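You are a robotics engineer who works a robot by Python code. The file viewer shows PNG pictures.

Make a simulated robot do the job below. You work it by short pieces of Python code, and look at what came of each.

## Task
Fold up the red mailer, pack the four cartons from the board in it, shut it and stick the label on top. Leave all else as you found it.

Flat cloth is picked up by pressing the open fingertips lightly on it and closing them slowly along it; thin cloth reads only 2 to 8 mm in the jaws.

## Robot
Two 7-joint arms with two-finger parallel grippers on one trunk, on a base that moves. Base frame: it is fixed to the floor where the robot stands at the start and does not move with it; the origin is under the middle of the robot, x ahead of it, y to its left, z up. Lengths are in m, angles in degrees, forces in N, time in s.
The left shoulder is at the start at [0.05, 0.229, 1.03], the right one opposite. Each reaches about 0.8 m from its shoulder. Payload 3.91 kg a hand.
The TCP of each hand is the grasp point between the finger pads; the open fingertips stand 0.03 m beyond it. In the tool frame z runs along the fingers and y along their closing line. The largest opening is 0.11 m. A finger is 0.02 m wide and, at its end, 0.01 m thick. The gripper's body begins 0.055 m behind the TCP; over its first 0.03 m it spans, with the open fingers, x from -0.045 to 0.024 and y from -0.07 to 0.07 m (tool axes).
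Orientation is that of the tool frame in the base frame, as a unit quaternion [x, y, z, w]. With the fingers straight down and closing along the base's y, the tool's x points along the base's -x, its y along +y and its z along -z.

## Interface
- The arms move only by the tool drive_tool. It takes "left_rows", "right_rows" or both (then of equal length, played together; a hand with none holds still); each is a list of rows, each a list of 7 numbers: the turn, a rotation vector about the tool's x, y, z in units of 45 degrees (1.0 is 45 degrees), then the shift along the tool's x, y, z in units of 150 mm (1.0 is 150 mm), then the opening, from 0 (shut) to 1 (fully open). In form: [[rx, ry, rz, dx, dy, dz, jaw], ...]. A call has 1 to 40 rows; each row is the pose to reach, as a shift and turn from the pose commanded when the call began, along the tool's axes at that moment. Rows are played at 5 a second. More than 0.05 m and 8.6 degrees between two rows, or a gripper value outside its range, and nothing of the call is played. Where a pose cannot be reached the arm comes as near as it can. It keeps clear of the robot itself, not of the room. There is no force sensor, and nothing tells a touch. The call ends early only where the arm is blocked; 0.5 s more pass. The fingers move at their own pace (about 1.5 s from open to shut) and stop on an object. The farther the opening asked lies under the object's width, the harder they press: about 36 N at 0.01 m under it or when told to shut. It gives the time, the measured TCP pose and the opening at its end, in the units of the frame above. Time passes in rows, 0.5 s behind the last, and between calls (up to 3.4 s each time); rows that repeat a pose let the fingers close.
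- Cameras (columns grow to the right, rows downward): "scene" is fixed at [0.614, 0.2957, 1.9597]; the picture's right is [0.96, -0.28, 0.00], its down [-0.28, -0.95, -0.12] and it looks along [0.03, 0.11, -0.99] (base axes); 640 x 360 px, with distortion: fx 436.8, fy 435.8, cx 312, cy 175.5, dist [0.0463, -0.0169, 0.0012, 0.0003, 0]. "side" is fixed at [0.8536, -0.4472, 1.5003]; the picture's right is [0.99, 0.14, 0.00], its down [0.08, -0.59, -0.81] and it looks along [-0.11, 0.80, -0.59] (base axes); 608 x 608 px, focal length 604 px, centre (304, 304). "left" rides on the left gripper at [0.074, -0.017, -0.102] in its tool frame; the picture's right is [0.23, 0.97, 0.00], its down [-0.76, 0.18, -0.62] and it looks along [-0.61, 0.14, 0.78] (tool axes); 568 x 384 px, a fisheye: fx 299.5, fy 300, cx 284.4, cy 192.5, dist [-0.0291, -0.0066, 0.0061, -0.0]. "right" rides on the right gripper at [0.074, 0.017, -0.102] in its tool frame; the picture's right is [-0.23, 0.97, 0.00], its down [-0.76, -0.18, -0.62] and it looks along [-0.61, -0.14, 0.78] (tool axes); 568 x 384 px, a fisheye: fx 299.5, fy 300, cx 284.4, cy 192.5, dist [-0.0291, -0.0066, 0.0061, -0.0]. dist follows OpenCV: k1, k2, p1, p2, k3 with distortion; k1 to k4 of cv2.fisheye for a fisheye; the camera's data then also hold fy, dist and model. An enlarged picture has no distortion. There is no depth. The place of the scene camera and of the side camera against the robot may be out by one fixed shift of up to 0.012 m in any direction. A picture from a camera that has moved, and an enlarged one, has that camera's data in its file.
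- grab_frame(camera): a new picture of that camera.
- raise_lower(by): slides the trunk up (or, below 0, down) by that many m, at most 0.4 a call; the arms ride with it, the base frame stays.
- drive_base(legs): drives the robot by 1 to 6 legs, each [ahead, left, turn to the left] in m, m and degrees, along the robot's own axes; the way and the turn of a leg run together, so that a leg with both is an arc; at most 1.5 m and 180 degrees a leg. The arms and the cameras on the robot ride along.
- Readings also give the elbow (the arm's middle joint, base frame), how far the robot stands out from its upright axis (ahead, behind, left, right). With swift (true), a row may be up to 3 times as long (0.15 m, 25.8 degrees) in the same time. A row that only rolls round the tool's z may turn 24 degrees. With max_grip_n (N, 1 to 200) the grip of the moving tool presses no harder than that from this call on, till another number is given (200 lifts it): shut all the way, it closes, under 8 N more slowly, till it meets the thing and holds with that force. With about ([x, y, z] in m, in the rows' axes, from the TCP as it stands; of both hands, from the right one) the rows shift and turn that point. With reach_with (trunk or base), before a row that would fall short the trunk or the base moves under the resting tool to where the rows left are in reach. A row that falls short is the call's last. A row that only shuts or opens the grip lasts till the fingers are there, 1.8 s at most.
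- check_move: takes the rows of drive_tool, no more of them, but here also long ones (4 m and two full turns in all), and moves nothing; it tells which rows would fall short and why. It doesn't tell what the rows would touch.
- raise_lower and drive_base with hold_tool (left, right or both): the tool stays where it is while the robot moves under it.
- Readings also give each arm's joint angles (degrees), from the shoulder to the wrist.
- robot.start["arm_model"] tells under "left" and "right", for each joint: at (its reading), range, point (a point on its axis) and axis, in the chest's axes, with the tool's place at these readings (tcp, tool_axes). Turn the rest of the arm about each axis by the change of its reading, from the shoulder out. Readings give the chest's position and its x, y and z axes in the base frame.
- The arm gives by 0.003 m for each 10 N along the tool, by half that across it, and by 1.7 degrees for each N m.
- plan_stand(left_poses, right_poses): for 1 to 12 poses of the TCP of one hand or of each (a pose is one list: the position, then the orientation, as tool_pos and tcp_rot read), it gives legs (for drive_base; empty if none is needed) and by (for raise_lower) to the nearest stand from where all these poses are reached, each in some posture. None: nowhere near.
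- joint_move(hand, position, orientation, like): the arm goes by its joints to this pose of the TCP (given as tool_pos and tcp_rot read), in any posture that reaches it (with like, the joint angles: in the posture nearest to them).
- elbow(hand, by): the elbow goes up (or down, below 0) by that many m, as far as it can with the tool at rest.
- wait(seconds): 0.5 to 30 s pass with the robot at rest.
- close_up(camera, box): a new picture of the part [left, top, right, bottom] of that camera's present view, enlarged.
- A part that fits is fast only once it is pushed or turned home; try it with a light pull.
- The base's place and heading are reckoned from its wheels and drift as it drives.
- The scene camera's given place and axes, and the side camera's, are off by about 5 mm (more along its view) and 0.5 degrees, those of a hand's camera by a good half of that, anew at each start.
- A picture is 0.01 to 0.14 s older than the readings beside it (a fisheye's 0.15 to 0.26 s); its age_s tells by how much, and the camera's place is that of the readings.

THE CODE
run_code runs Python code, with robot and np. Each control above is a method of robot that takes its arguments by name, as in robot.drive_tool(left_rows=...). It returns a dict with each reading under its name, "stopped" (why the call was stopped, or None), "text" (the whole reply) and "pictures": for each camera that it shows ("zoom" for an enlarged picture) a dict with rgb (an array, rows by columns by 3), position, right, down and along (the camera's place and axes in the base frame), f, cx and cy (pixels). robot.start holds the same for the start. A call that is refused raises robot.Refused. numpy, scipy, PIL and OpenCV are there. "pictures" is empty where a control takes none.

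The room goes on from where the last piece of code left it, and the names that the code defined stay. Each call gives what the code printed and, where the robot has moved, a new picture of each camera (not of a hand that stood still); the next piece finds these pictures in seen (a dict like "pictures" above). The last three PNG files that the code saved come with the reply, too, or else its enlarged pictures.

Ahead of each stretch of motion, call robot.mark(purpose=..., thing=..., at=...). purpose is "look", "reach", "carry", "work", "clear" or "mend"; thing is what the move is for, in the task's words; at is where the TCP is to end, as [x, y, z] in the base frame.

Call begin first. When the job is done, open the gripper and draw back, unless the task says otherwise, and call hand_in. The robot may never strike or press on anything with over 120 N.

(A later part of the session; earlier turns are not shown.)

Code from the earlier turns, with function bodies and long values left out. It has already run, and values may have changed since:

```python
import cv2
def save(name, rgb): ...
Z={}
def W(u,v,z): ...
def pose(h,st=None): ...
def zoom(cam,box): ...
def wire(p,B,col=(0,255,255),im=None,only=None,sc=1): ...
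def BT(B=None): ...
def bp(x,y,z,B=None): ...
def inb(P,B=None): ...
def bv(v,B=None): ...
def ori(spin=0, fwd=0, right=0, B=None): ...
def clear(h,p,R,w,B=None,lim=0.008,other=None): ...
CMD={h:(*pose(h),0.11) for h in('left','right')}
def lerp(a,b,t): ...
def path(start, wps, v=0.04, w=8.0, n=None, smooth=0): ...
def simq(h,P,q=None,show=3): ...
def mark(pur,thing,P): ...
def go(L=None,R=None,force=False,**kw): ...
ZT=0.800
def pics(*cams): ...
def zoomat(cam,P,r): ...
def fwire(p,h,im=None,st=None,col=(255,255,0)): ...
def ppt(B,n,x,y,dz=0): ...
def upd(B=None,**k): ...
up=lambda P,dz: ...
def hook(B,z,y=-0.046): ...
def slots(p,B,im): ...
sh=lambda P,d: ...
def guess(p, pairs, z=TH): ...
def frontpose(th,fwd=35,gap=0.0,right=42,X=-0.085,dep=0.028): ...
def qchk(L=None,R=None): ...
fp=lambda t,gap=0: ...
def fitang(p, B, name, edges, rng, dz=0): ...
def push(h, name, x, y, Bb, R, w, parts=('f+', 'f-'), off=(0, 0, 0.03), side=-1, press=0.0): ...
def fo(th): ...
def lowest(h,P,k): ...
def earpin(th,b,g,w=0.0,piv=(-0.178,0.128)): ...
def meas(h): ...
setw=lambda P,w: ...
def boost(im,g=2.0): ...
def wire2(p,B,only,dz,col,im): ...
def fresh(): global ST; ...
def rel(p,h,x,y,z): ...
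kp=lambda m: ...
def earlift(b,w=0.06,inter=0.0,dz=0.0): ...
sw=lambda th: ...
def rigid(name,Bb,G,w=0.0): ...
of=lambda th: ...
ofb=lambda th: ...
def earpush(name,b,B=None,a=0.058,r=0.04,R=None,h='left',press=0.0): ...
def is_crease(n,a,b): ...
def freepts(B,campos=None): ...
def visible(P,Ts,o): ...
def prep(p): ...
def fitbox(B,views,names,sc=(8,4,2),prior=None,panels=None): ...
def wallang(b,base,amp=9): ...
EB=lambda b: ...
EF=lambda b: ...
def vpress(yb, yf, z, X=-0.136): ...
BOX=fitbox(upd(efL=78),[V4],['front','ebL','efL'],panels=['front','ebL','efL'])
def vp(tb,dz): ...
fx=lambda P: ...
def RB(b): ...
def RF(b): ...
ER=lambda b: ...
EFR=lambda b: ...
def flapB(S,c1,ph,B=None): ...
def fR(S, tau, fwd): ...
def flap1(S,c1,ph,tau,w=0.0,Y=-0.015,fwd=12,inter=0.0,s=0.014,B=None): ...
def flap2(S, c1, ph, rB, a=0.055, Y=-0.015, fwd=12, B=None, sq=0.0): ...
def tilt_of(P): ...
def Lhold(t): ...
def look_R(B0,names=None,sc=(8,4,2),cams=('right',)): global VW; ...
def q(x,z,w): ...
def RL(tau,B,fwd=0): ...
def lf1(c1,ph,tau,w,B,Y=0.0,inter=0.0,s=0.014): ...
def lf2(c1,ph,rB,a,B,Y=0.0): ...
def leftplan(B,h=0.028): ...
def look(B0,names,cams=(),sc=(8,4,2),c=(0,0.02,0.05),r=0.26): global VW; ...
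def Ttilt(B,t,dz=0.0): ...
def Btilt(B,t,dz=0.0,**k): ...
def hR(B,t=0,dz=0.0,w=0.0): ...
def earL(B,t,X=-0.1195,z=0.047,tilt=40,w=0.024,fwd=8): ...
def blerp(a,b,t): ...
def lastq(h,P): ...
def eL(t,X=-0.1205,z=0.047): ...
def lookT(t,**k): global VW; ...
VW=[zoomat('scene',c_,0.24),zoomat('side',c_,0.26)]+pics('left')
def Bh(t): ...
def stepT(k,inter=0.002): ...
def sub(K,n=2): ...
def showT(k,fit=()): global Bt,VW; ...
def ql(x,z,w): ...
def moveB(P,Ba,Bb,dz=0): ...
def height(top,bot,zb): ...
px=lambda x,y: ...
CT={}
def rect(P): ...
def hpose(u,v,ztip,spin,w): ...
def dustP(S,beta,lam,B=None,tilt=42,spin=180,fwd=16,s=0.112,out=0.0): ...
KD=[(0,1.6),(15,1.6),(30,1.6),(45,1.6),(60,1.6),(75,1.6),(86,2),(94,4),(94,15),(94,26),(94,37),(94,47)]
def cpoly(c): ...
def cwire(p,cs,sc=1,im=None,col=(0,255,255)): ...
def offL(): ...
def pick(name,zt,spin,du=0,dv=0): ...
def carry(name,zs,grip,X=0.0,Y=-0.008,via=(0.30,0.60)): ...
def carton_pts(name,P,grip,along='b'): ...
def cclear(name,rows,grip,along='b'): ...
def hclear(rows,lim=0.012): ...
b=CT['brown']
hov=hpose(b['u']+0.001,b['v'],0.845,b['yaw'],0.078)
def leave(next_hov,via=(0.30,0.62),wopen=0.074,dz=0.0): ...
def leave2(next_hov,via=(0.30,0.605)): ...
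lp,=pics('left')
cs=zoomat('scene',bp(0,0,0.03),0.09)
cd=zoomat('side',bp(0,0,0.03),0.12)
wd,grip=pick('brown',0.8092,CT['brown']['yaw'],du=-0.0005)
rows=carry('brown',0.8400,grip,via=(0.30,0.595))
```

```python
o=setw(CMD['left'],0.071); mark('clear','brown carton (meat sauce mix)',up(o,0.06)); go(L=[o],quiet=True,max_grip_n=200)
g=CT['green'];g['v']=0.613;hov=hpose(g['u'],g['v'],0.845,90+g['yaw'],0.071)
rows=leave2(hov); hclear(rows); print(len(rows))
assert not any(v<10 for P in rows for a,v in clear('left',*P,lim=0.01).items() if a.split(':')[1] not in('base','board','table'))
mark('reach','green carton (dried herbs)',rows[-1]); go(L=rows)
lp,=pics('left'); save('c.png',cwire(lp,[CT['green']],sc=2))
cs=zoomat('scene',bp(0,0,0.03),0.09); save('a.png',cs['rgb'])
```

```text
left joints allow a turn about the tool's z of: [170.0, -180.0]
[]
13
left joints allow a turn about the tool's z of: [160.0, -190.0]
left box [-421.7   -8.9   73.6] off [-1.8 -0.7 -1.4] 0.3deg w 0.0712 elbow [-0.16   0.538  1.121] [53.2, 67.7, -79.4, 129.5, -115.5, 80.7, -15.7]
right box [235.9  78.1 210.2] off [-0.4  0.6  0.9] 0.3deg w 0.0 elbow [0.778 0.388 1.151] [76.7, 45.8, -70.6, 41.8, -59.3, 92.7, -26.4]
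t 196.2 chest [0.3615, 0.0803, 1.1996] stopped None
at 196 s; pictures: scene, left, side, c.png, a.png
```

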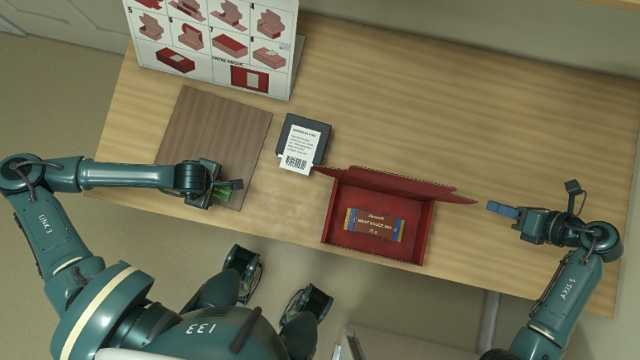

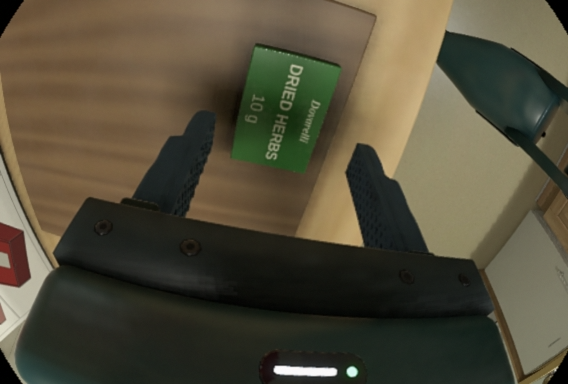

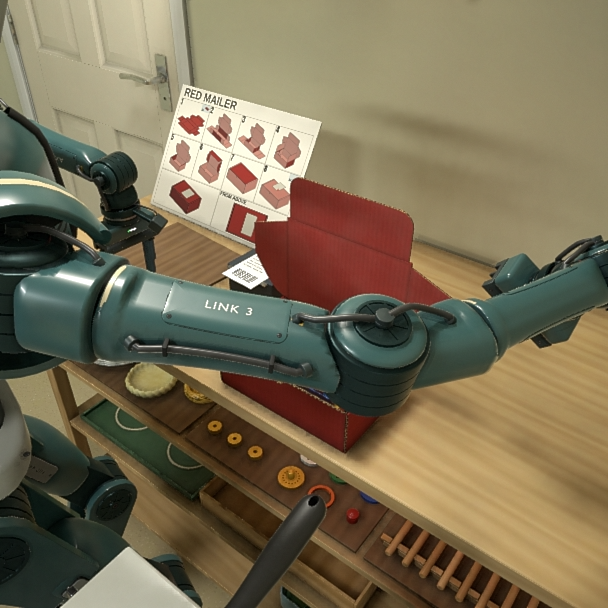

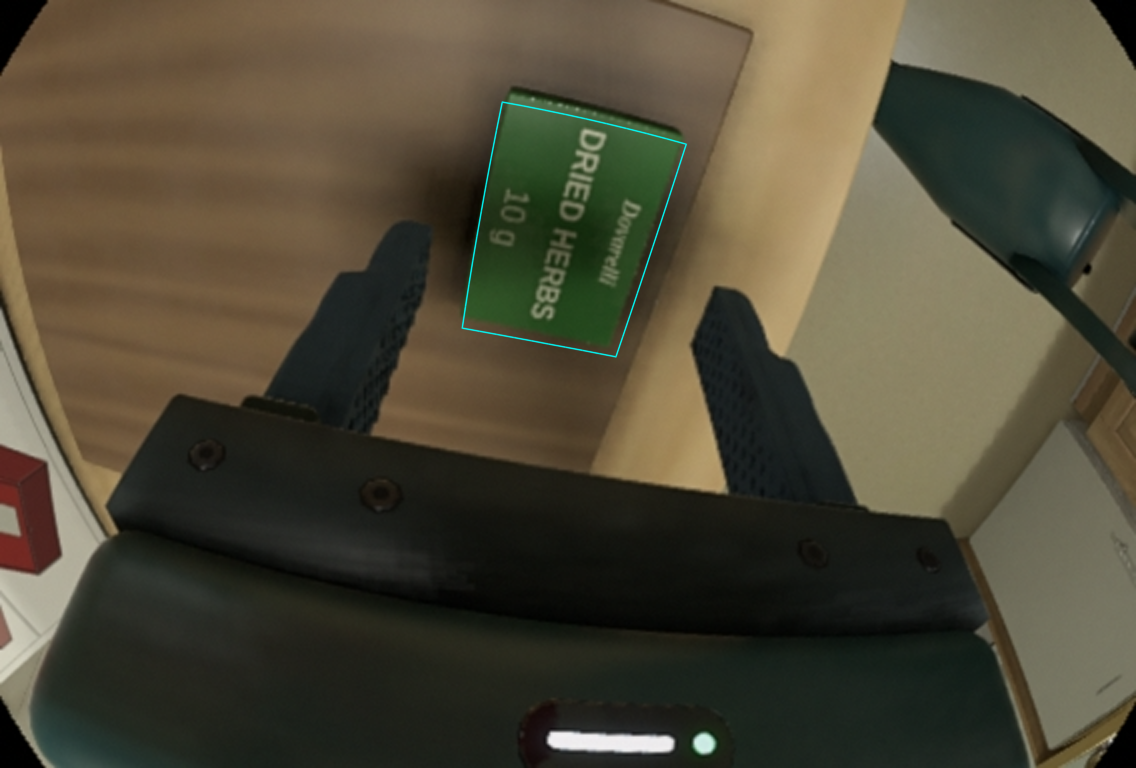

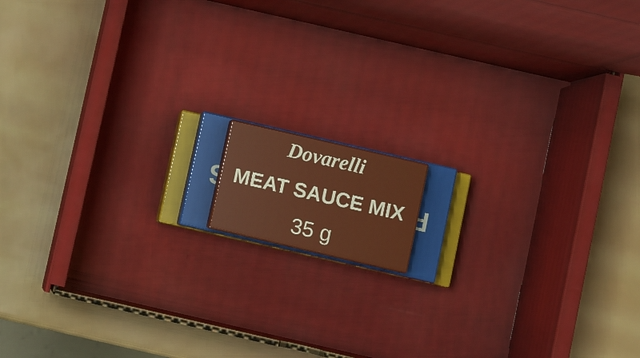

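```python
wd,grip=pick('green',0.8092,90+CT['green']['yaw'],du=0.002); print(wd,grip)
assert 0.043<wd<0.056
def carry2(zs,grip):
    c=CMD['left'];w=c[2];tgt=(bp(0,-0.008,zs-ZT+grip+0.03),ori(90,0,0),w)
    rows=[up(c,0.006)]+path(up(c,0.006),[sh(c,bv([0.02,0,0.05])),(W(0.33,0.605,0.95),tgt[1],w),(bp(-0.015,-0.008,0.148),tgt[1],w),up(tgt,0.022)],v=0.04,w=7.5,smooth=2)
    return rows+[up(tgt,0.010),up(tgt,0.003),tgt]
rows=carry2(0.8505,grip); cclear('green',rows,grip,along='a'); print(len(rows))
assert not any(v<10 for P in rows for a,v in clear('left',*P,lim=0.01).items() if a.split(':')[1] not in('base','board','table'))
mark('carry','green carton (dried herbs)',rows[-1]); go(L=rows)
```

```text
left joints allow a turn about the tool's z of: [160.0, -190.0]
left joints allow a turn about the tool's z of: [160.0, -190.0]
left box [-417.1   -8.3   39.9] off [-0.4 -0.6 -0.3] 0.3deg w 0.0488 elbow [-0.154  0.541  1.104] [49.9, 64.8, -81.4, 125.3, -120.0, 77.4, -15.7]
right box [235.9  78.1 210.2] off [-0.4  0.6  0.9] 0.3deg w 0.0 elbow [0.778 0.388 1.151] [76.7, 45.8, -70.6, 41.8, -59.3, 92.7, -26.4]
t 198.8 chest [0.3614, 0.0803, 1.1996] stopped None
0.0488 0.0033999999999999586
disp130 label110 label83 label64 label62 label65 outL58 spL32 spL31 spL31 spL36 front52 front47 front47 front47 front47
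16
left joints allow a turn about the tool's z of: [170.0, -180.0]
left box [ 0.2 -7.3 84.5] off [0.2 0.7 0.6] 0.6deg w 0.0488 elbow [0.243 0.59  1.092] [67.9, -14.5, -84.4, 59.4, -113.8, 88.3, -1.4]
right box [235.9  78.1 210.3] off [-0.4  0.6  1. ] 0.3deg w 0.0 elbow [0.778 0.388 1.151] [76.8, 45.8, -70.6, 41.8, -59.3, 92.8, -26.3]
t 202.3 chest [0.3623, 0.0806, 1.1987] stopped None
at 202 s; pictures: scene, left, side
```

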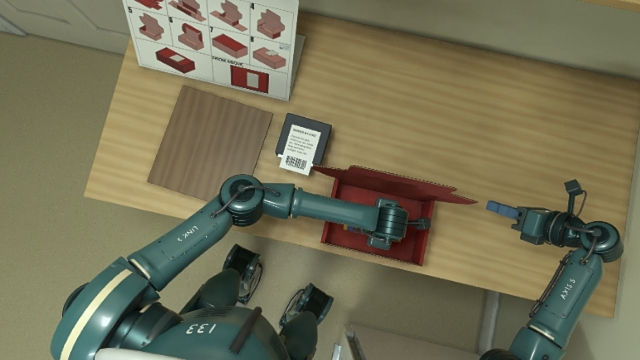

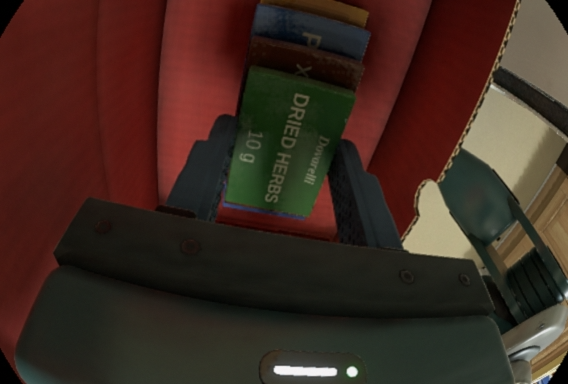

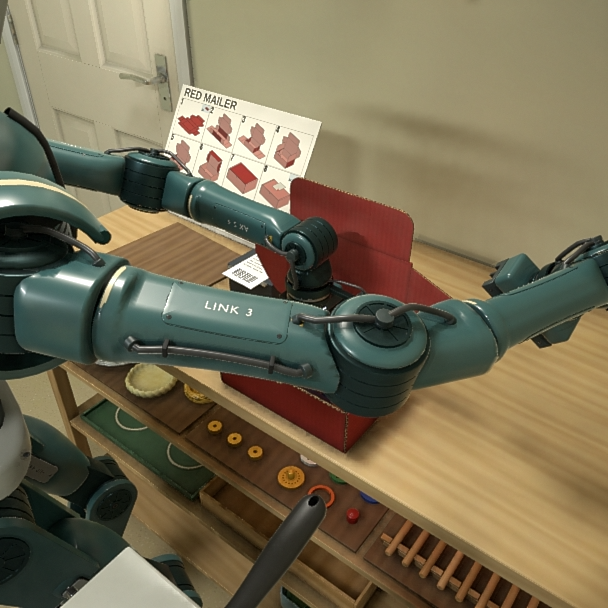

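```python
z1=zoom('side',[145,80,325,260]); z2=zoomat('scene',W(0.32,0.76,0.87),0.08); z3=zoomat('right',W(0.32,0.76,0.86),0.11)
save('a.png',cv2.resize(z1['rgb'],None,fx=1.6,fy=1.6,interpolation=cv2.INTER_CUBIC)); save('b.png',np.vstack([z2['rgb'],Z['dp_s']['rgb']])); save('c.png',np.hstack([cv2.resize(z3['rgb'],(608,608)),Z['dp_d']['rgb']]))
```

```text
at 202 s; pictures: a.png, b.png, c.png
```

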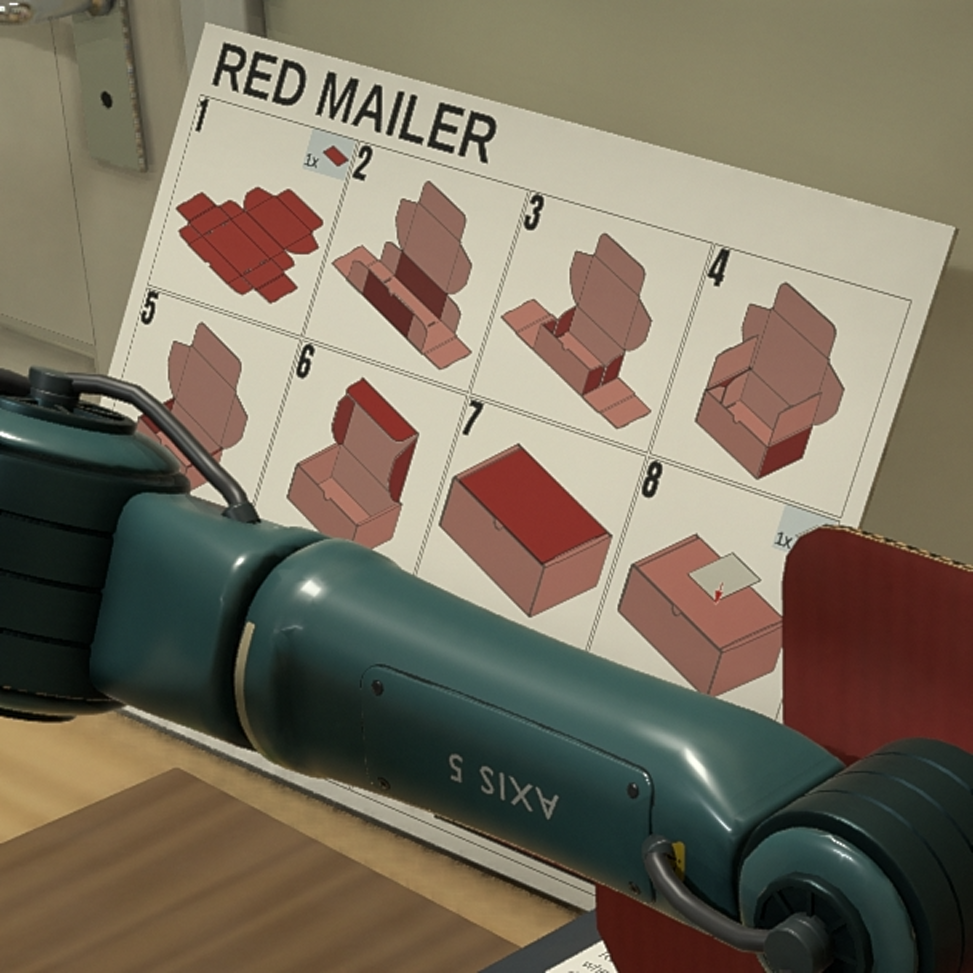

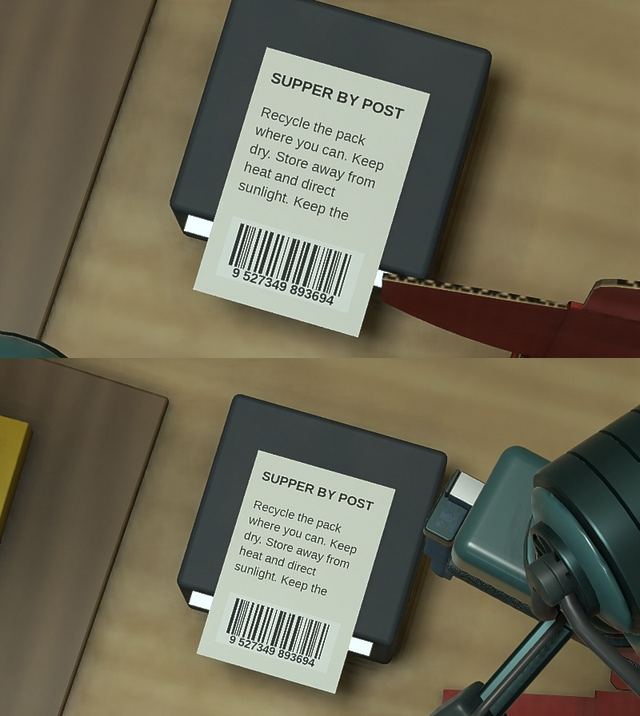

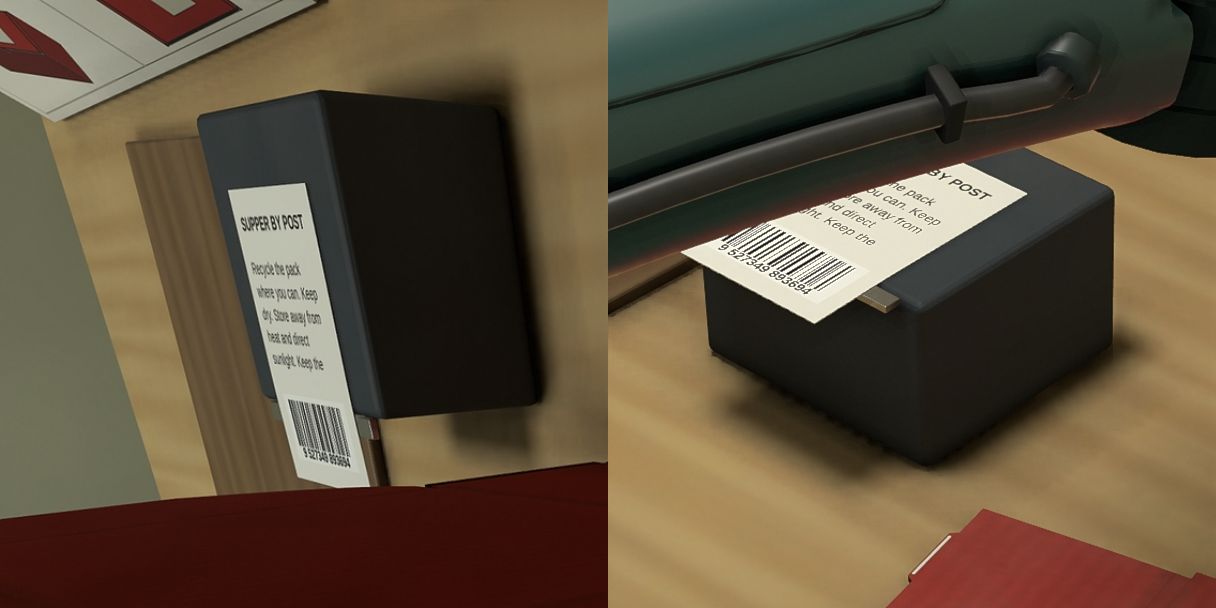

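```python
o=setw(CMD['left'],0.066); mark('clear','green carton (dried herbs)',up(o,0.06)); go(L=[o],quiet=True,max_grip_n=200)
dL=lambda *k,**kw:dustP('L',*k,**{'spin':0,'fwd':10,**kw})
dR=lambda *k,**kw:dustP('R',*k,**kw)
waitL=dL(0,1.6,out=0.022)
o=CMD['left']
wps=[sh(o,bv([-0.005,-0.006,0.065])),(bp(-0.20,-0.025,0.19),lerp(o,waitL,0.65)[1],0.01),sh(waitL,bv([-0.012,-0.03,0])),waitL]
rows=[up(o,0.012),up(o,0.03)]+path(up(o,0.03),wps,v=0.04,w=7.8,smooth=2); hclear(rows); print(len(rows),qchk(rows+[dL(*k) for k in KD]))
simq('left',rows+[dL(*k) for k in KD],show=5)
assert not any(v<10 for P in rows for a,v in clear('left',*P,lim=0.01).items() if a.split(':')[1] not in('base','board','table'))
mark('reach','left dust flap of the lid',rows[-1]); go(L=rows)
Bt=look(BOX,['u','v','yaw','back','lid','tuck','duL','duR'],cams=('left','right'),sc=(4,2),c=(0,0.05,0.1))
save('a.png',wire(VW[0],Bt)); save('c.png',np.vstack([fwire(VW[2],'left',wire(VW[2],Bt)),fwire(VW[3],'right',wire(VW[3],Bt))]))
```

```text
left joints allow a turn about the tool's z of: [170.0, -180.0]
[]
17 (True, '')
left 0 [  69  -15  -84   60 -113   90    0] err 0mm 0 elbow [0.24 0.59 1.1 ]
left 5 [  74    5  -83   99 -115   92   -6] err 0mm 0 elbow [0.15 0.64 1.12]
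left 10 [  75   33  -85  129 -123   78  -33] err 0mm 0 elbow [0.   0.65 1.13]
left 15 [  77   57  -85  127 -107   48  -93] err 0mm 0 elbow [-0.12  0.6   1.16]
left 20 [  77   48  -86  125 -113   49  -86] err 0mm 0 elbow [-0.07  0.62  1.15]
left 25 [  74   36  -88  126 -127   54  -71] err 0mm 0 elbow [-0.01  0.64  1.13]
left 28 [  64   34  -93  126 -143   53  -66] err 0mm 0 elbow [-0.01  0.63  1.08]
left joints allow a turn about the tool's z of: [60.0, -280.0]
left box [-231.8   81.4  210.3] off [1.5 2.4 0.7] 0.1deg w 0.0 elbow [-0.107  0.601  1.152] [75.5, 55.1, -82.9, 118.6, -99.0, 46.7, -105.2]
right box [236.   78.  210.2] off [-0.3  0.6  0.9] 0.3deg w 0.0 elbow [0.778 0.388 1.151] [76.8, 45.8, -70.6, 41.8, -59.3, 92.8, -26.3]
t 207.0 chest [0.3624, 0.0805, 1.1987] stopped None
{'u': 0.5459, 'v': 0.6195, 'yaw': -0.6, 'back': 89.4, 'lid': 1.1, 'tuck': -0.6, 'duL': 1.1, 'duR': 0.3} 572 med 1.43
at 207 s; pictures: scene, left, side, a.png, c.png
```

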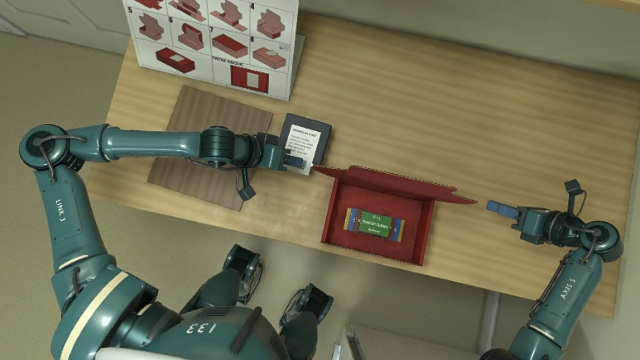

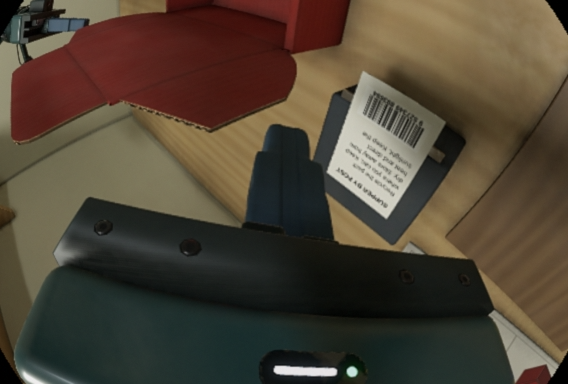

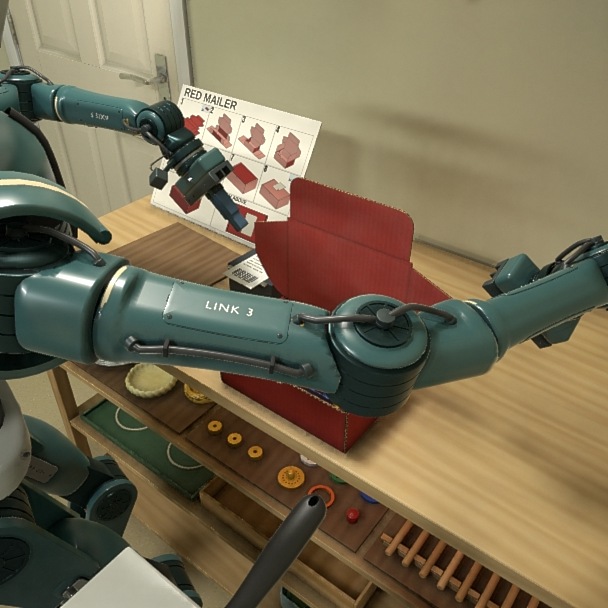

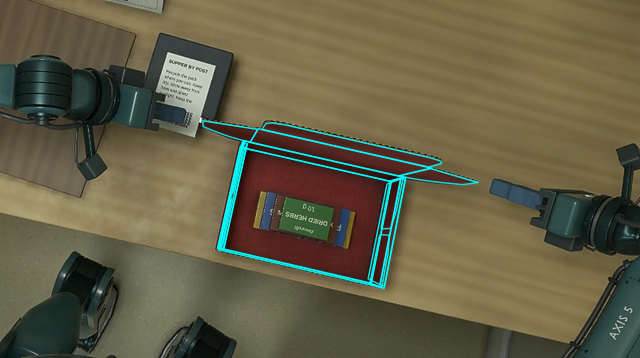

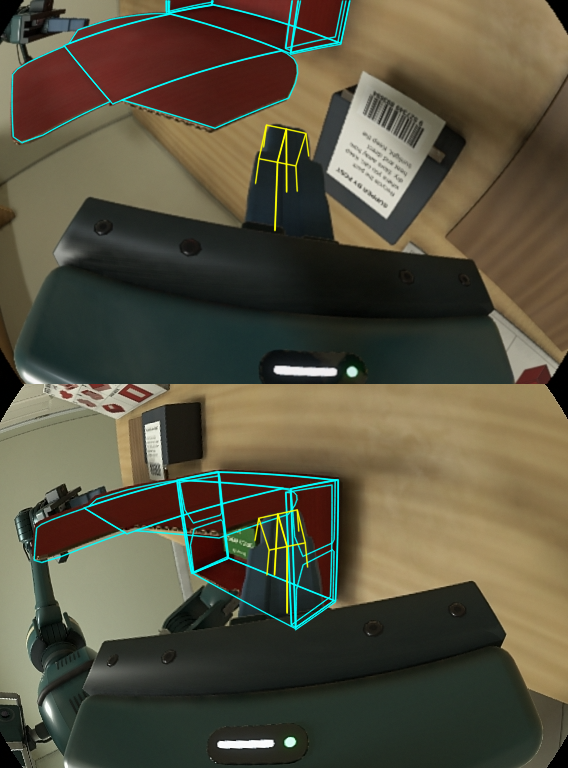

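```python
LAB={'left':VW[2],'lz':zoom('left',[300,50,500,260]),'scene':z2}
BOX.update(u=0.5455,v=0.6195,yaw=-0.5,back=89.2,lid=1.3)
LA=1.3
seq=[(0,0.010,0.002),(0,0.003,0.002),(0,-0.002,0.0),(8,-0.002,0),(16,-0.0025,0),(28,-0.002,0),(42,-0.0015,0)]
oL=-0.6*(pose('left')[0]-CMD['left'][0]);oR=-0.6*(pose('right')[0]-CMD['right'][0])
Ll=[sh(dL(b,LA,out=o),bv([0,y,0])+oL) for b,o,y in seq];Rr=[sh(dR(b,LA,out=o),bv([0,y,0])+oR) for b,o,y in seq]
mark('work','dust flaps of the lid',Ll[-1]); go(L=Ll,R=Rr)
def lookL(B0,names=('u','v','yaw','lid','duL','duR'),sc=(8,4,2)):
    global Bt
    Bt=look(B0,list(names),cams=('left','right'),sc=sc,c=(0,0.02,0.1),r=0.22)
    save('a.png',np.vstack([VW[0]['rgb'],wire(VW[0],Bt)])); save('b.png',wire(VW[1],Bt)); save('c.png',np.vstack([fwire(VW[2],'left',wire(VW[2],Bt)),fwire(VW[3],'right',wire(VW[3],Bt))]))
lookL(upd(duL=43,duR=43))
```

```text
left joints allow a turn about the tool's z of: [90.0, -300.0]
right joints allow a turn about the tool's z of: [190.0, -160.0]
left box [-193.5   30.5  208.7] off [-0.5  0.1 -0.2] 0.1deg w 0.0 elbow [-0.079  0.618  1.144] [74.7, 48.4, -83.5, 125.1, -112.1, 50.1, -88.4]
right box [194.   27.5 208.1] off [ 1.7 -2.4 -0.2] 0.4deg w 0.0 elbow [0.81  0.309 1.15 ] [71.1, 60.9, -71.0, 71.8, -55.8, 81.6, -15.7]
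t 208.8 chest [0.3621, 0.0802, 1.1992] stopped None
{'u': 0.5446, 'v': 0.6155, 'yaw': -0.8, 'lid': 1.5, 'duL': 42.4, 'duR': 40.9} 630 med 1.81
at 209 s; pictures: scene, right, left, side, a.png, b.png, c.png
```

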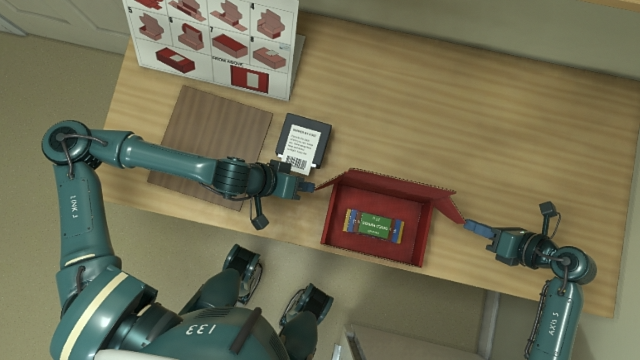

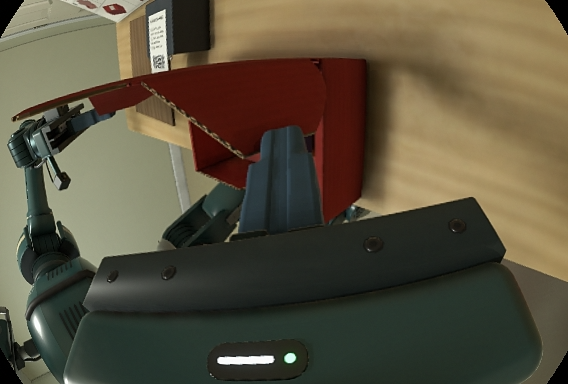

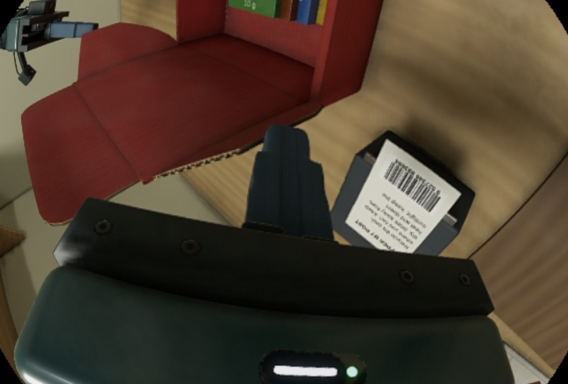

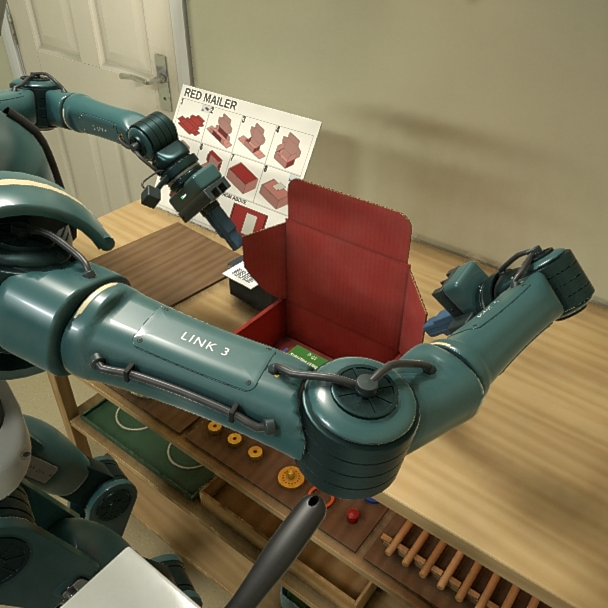

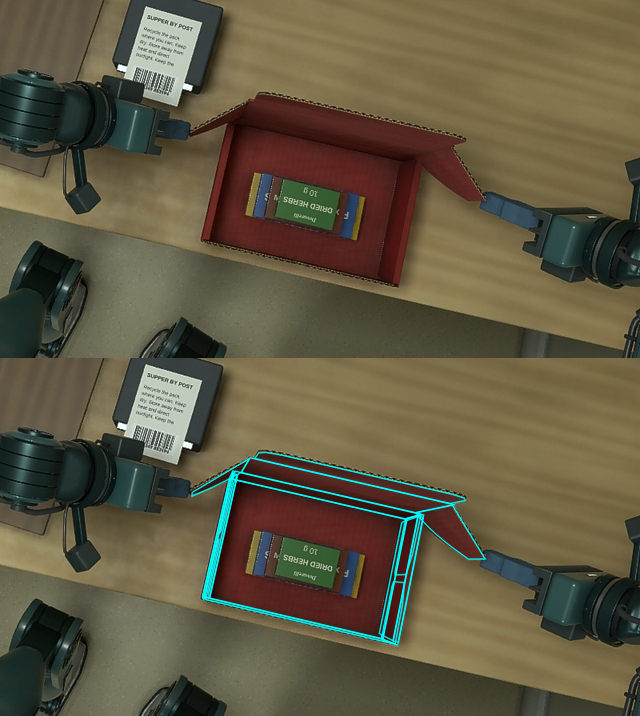

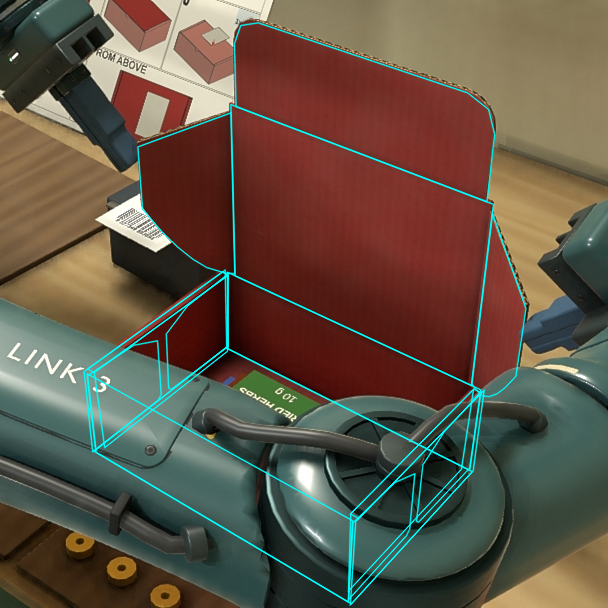

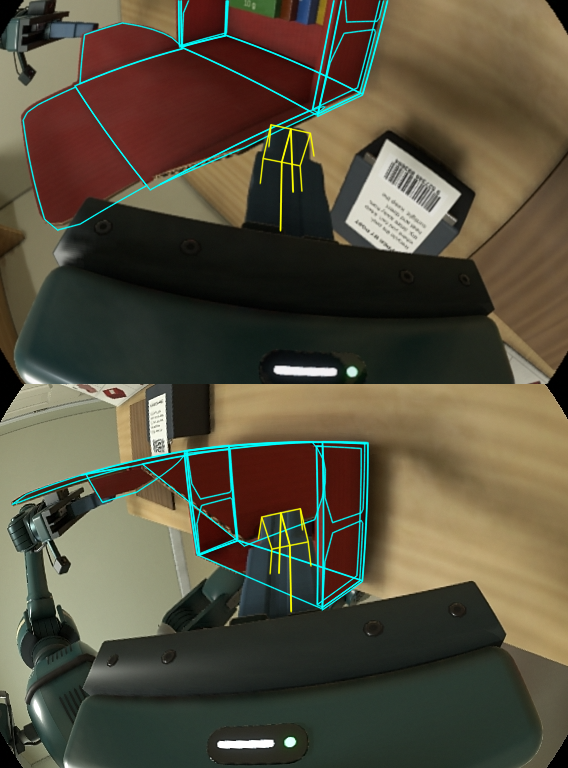

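```python
zs=zoomat('scene',bp(0,0,0.06),0.13)
Bb=fitbox(upd(duL=42,duR=42,lid=3),[zs,VW[1],VW[2],VW[3]],['u','v','yaw'],sc=(4,2),panels=['base','front','outL','outR','spL','spR'])
Bc=fitbox(Bb,[zs,VW[1],VW[2],VW[3]],['lid','duL','duR','tuck'],sc=(4,2),panels=['lid','duL','duR','tuck'])
save('a.png',np.vstack([wire(zs,Bc,sc=2),wire(zs,upd(duL=42,duR=42,lid=3),sc=2)]))
for S,h in(('L','left'),('R','right')):
    m=1 if S=='R' else -1;p,R=pose(h);tip=p+R@[0,0,0.03];print(S,np.round(inb(tip,Bc)*1e3,1),np.round(inb(ppt(Bc,'du'+S,m*0.1838,0.1623+0.112),Bc)*1e3,1))
```

```text
{'u': 0.5531, 'v': 0.6158, 'yaw': -0.9} 140 med 1.28
{'lid': 2.0, 'duL': 36.6, 'duR': 46.6, 'tuck': -1.1} 295 med 2.39
L [-181.3   36.7  186.7] [-169.7   37.7  193.4]
R [166.2  38.5 186.6] [161.4  28.3 193.2]
at 209 s; pictures: a.png
```

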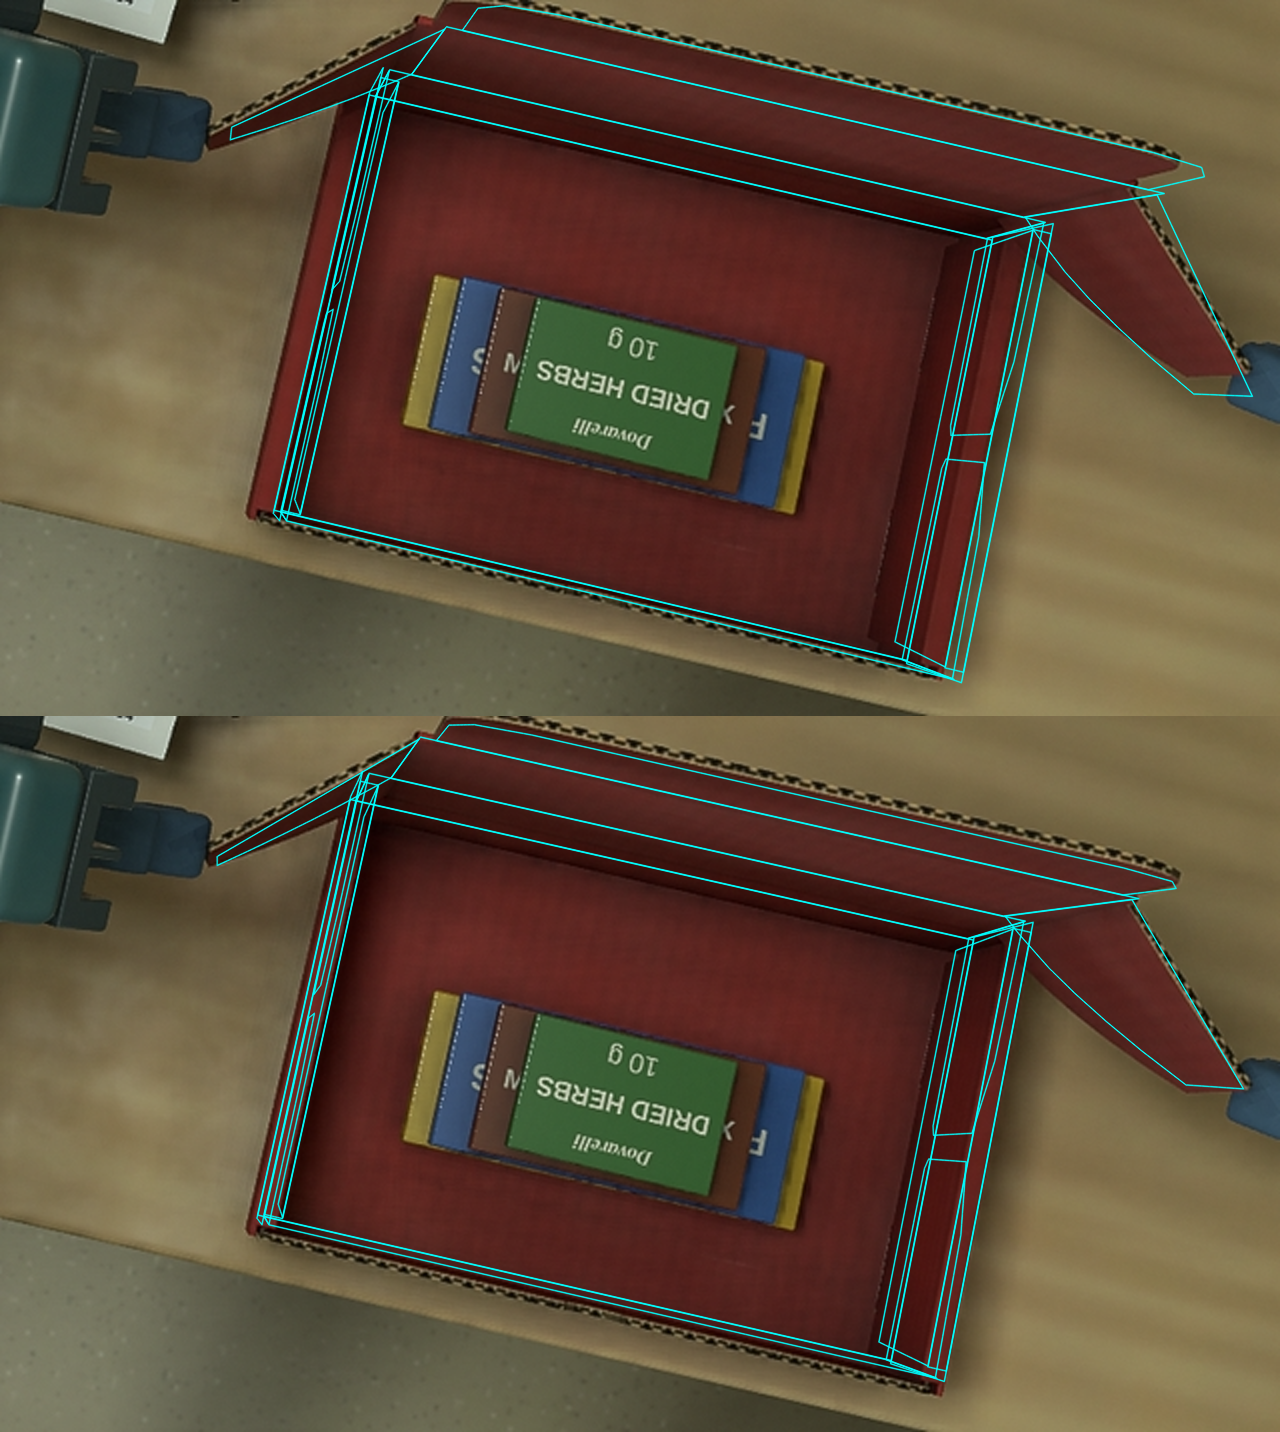

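```python
BOX.update(u=0.5443,v=0.6155,yaw=-0.7,lid=1.5)
oL=CMD['left'][0]-dL(42,1.5)[0];oR=CMD['right'][0]-dR(42,1.5)[0];print(np.round(BT()[:3,:3].T@oL*1e3,1),np.round(BT()[:3,:3].T@oR*1e3,1))
oLy=bv(BT()[:3,:3].T@oL*[0,1,1]);oRy=bv(BT()[:3,:3].T@oR*[0,1,1])
def both(b,lam,f=1.0,out=-0.001):
    return sh(dL(b,lam,out=out*f),oLy*f+oL*(1-f)),sh(dR(b,lam,out=out*f),oRy*f+oR*(1-f))
S_=[both(53,1.5,0.3),both(65,1.5,0.6),both(77,1.5,0.9),both(87,1.5),both(94,2)]
mark('work','dust flaps of the lid',S_[-1][0]); go(L=[s[0] for s in S_],R=[s[1] for s in S_])
lookL(upd(duL=94,duR=94,lid=2),sc=(4,2))
```

```text
[ 1.6  2.3 -0.2] [-0.3  4.7 -0.4]
left joints allow a turn about the tool's z of: [170.0, -290.0]
right joints allow a turn about the tool's z of: [180.0, -170.0]
left box [-135.6   10.4  207.7] off [-0.4  2.  -0.2] 0.2deg w 0.0 elbow [-0.016  0.644  1.132] [75.3, 36.5, -84.9, 122.7, -120.0, 53.9, -77.4]
right box [132.8   8.9 206.5] off [-2.4 -0.2 -0.9] 0.2deg w 0.0 elbow [0.819 0.284 1.15 ] [68.3, 65.8, -71.1, 89.5, -56.8, 72.6, -6.6]
t 210.2 chest [0.3624, 0.0806, 1.1988] stopped None
{'u': 0.5452, 'v': 0.6172, 'yaw': -0.3, 'lid': 0.9, 'duL': 94.6, 'duR': 97.5} 644 med 2.07
at 210 s; pictures: scene, right, left, side, a.png, b.png, c.png
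```

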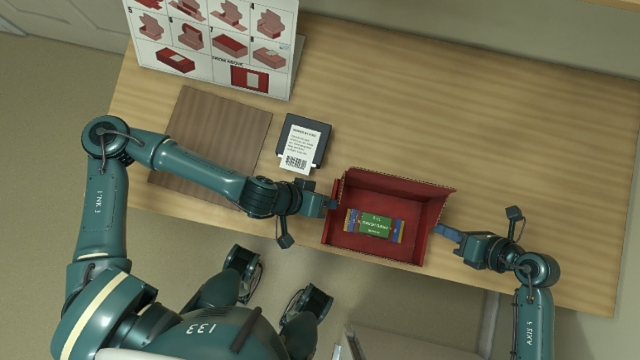

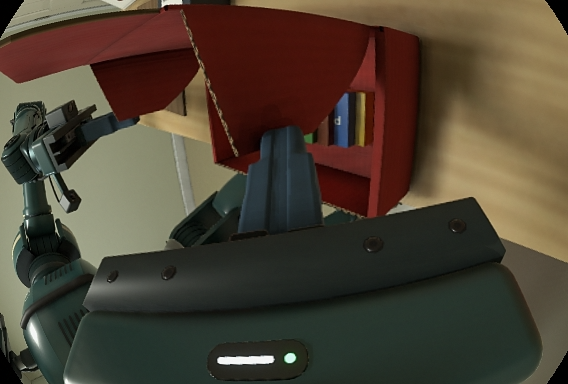

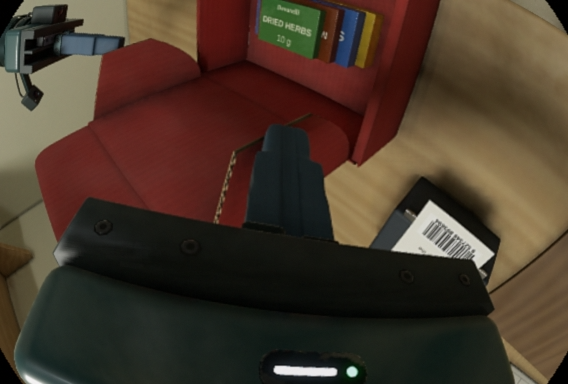

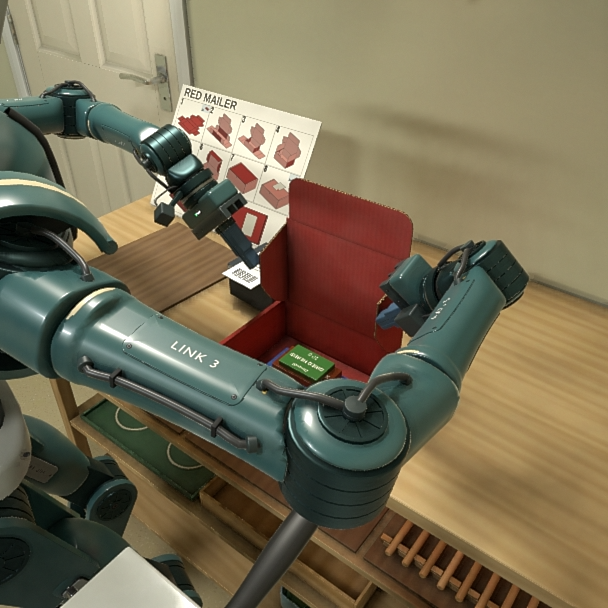

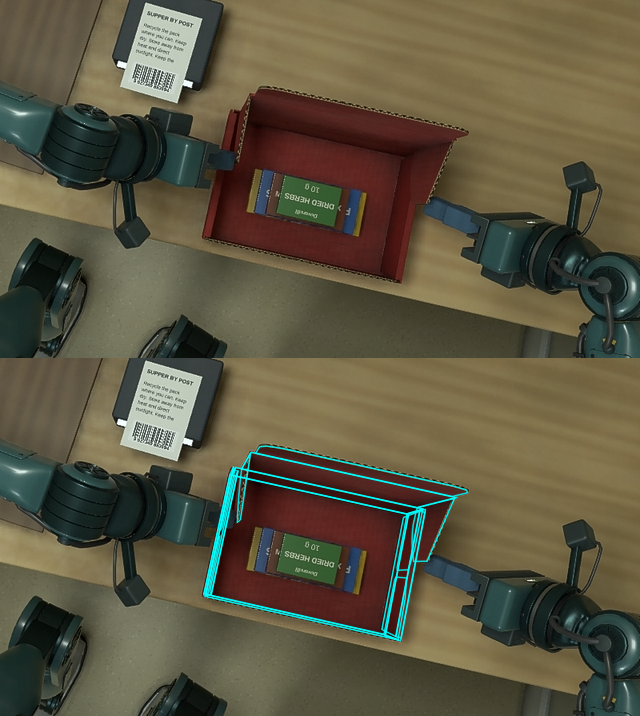

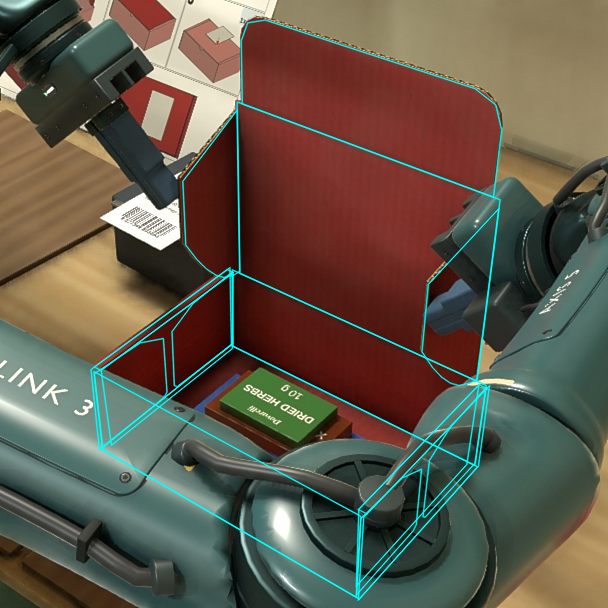

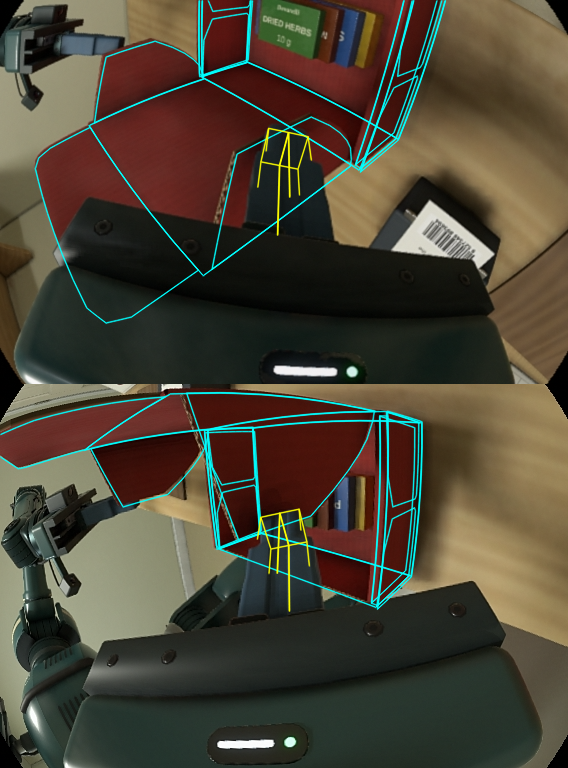

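```python
BOX.update(u=0.5448,v=0.6168,yaw=-0.45,lid=1.0)
def dpt(S,lam): m=1 if S=='R' else -1;return ppt(upd(**{'du'+S:95,'lid':lam}),'du'+S,m*(0.1122+0.062),0.1623+0.113)
l0,r0=CMD['left'],CMD['right'];lams=[4,10,17,24,31,38,44,48]
Ll=[sh(l0,dpt('L',a)-dpt('L',1)) for a in lams];Rr=[sh(r0,dpt('R',a)-dpt('R',1)) for a in lams]
for a,l,r_ in list(zip(lams,Ll,Rr))[-2:]:
    B=upd(duL=95,duR=95,lid=a);print(clear('left',*l,B=B,lim=0.012),clear('right',*r_,B=B,lim=0.012))
mark('work','lid of the mailer, dust flaps into the box',Ll[-1]); go(L=Ll,R=Rr)
lookL(upd(duL=95,duR=96,lid=47),sc=(8,4,2))
```

```text
{'f+:duL': 7.6, 'f-:duL': -0.1} {'f+:duR': 6.6, 'f-:duR': -1.0}
{'f+:spL': 11.4, 'f+:duL': 7.6, 'f-:duL': -0.1} {'f+:spR': 10.5, 'f+:duR': 6.7, 'f-:duR': -1.0}
left joints allow a turn about the tool's z of: [160.0, -230.0]
right joints allow a turn about the tool's z of: [190.0, -160.0]
left box [-134.8  -54.9  125.8] off [ 0.9  0.1 -0.8] 0.2deg w 0.0 elbow [-0.006  0.624  1.071] [61.7, 33.5, -91.2, 127.0, -143.6, 54.6, -66.9]
right box [133.1 -55.  126.1] off [-1.6  0.4  0. ] 0.2deg w 0.0 elbow [0.819 0.233 1.142] [55.9, 74.1, -73.8, 97.3, -55.3, 61.6, -16.4]
t 212.2 chest [0.3623, 0.0806, 1.1989] stopped None
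{'u': 0.5439, 'v': 0.6156, 'yaw': 0.0, 'lid': 43.5, 'duL': 80.3, 'duR': 83.4} 462 med 2.86
at 212 s; pictures: scene, right, left, side, a.png, b.png, c.png
```

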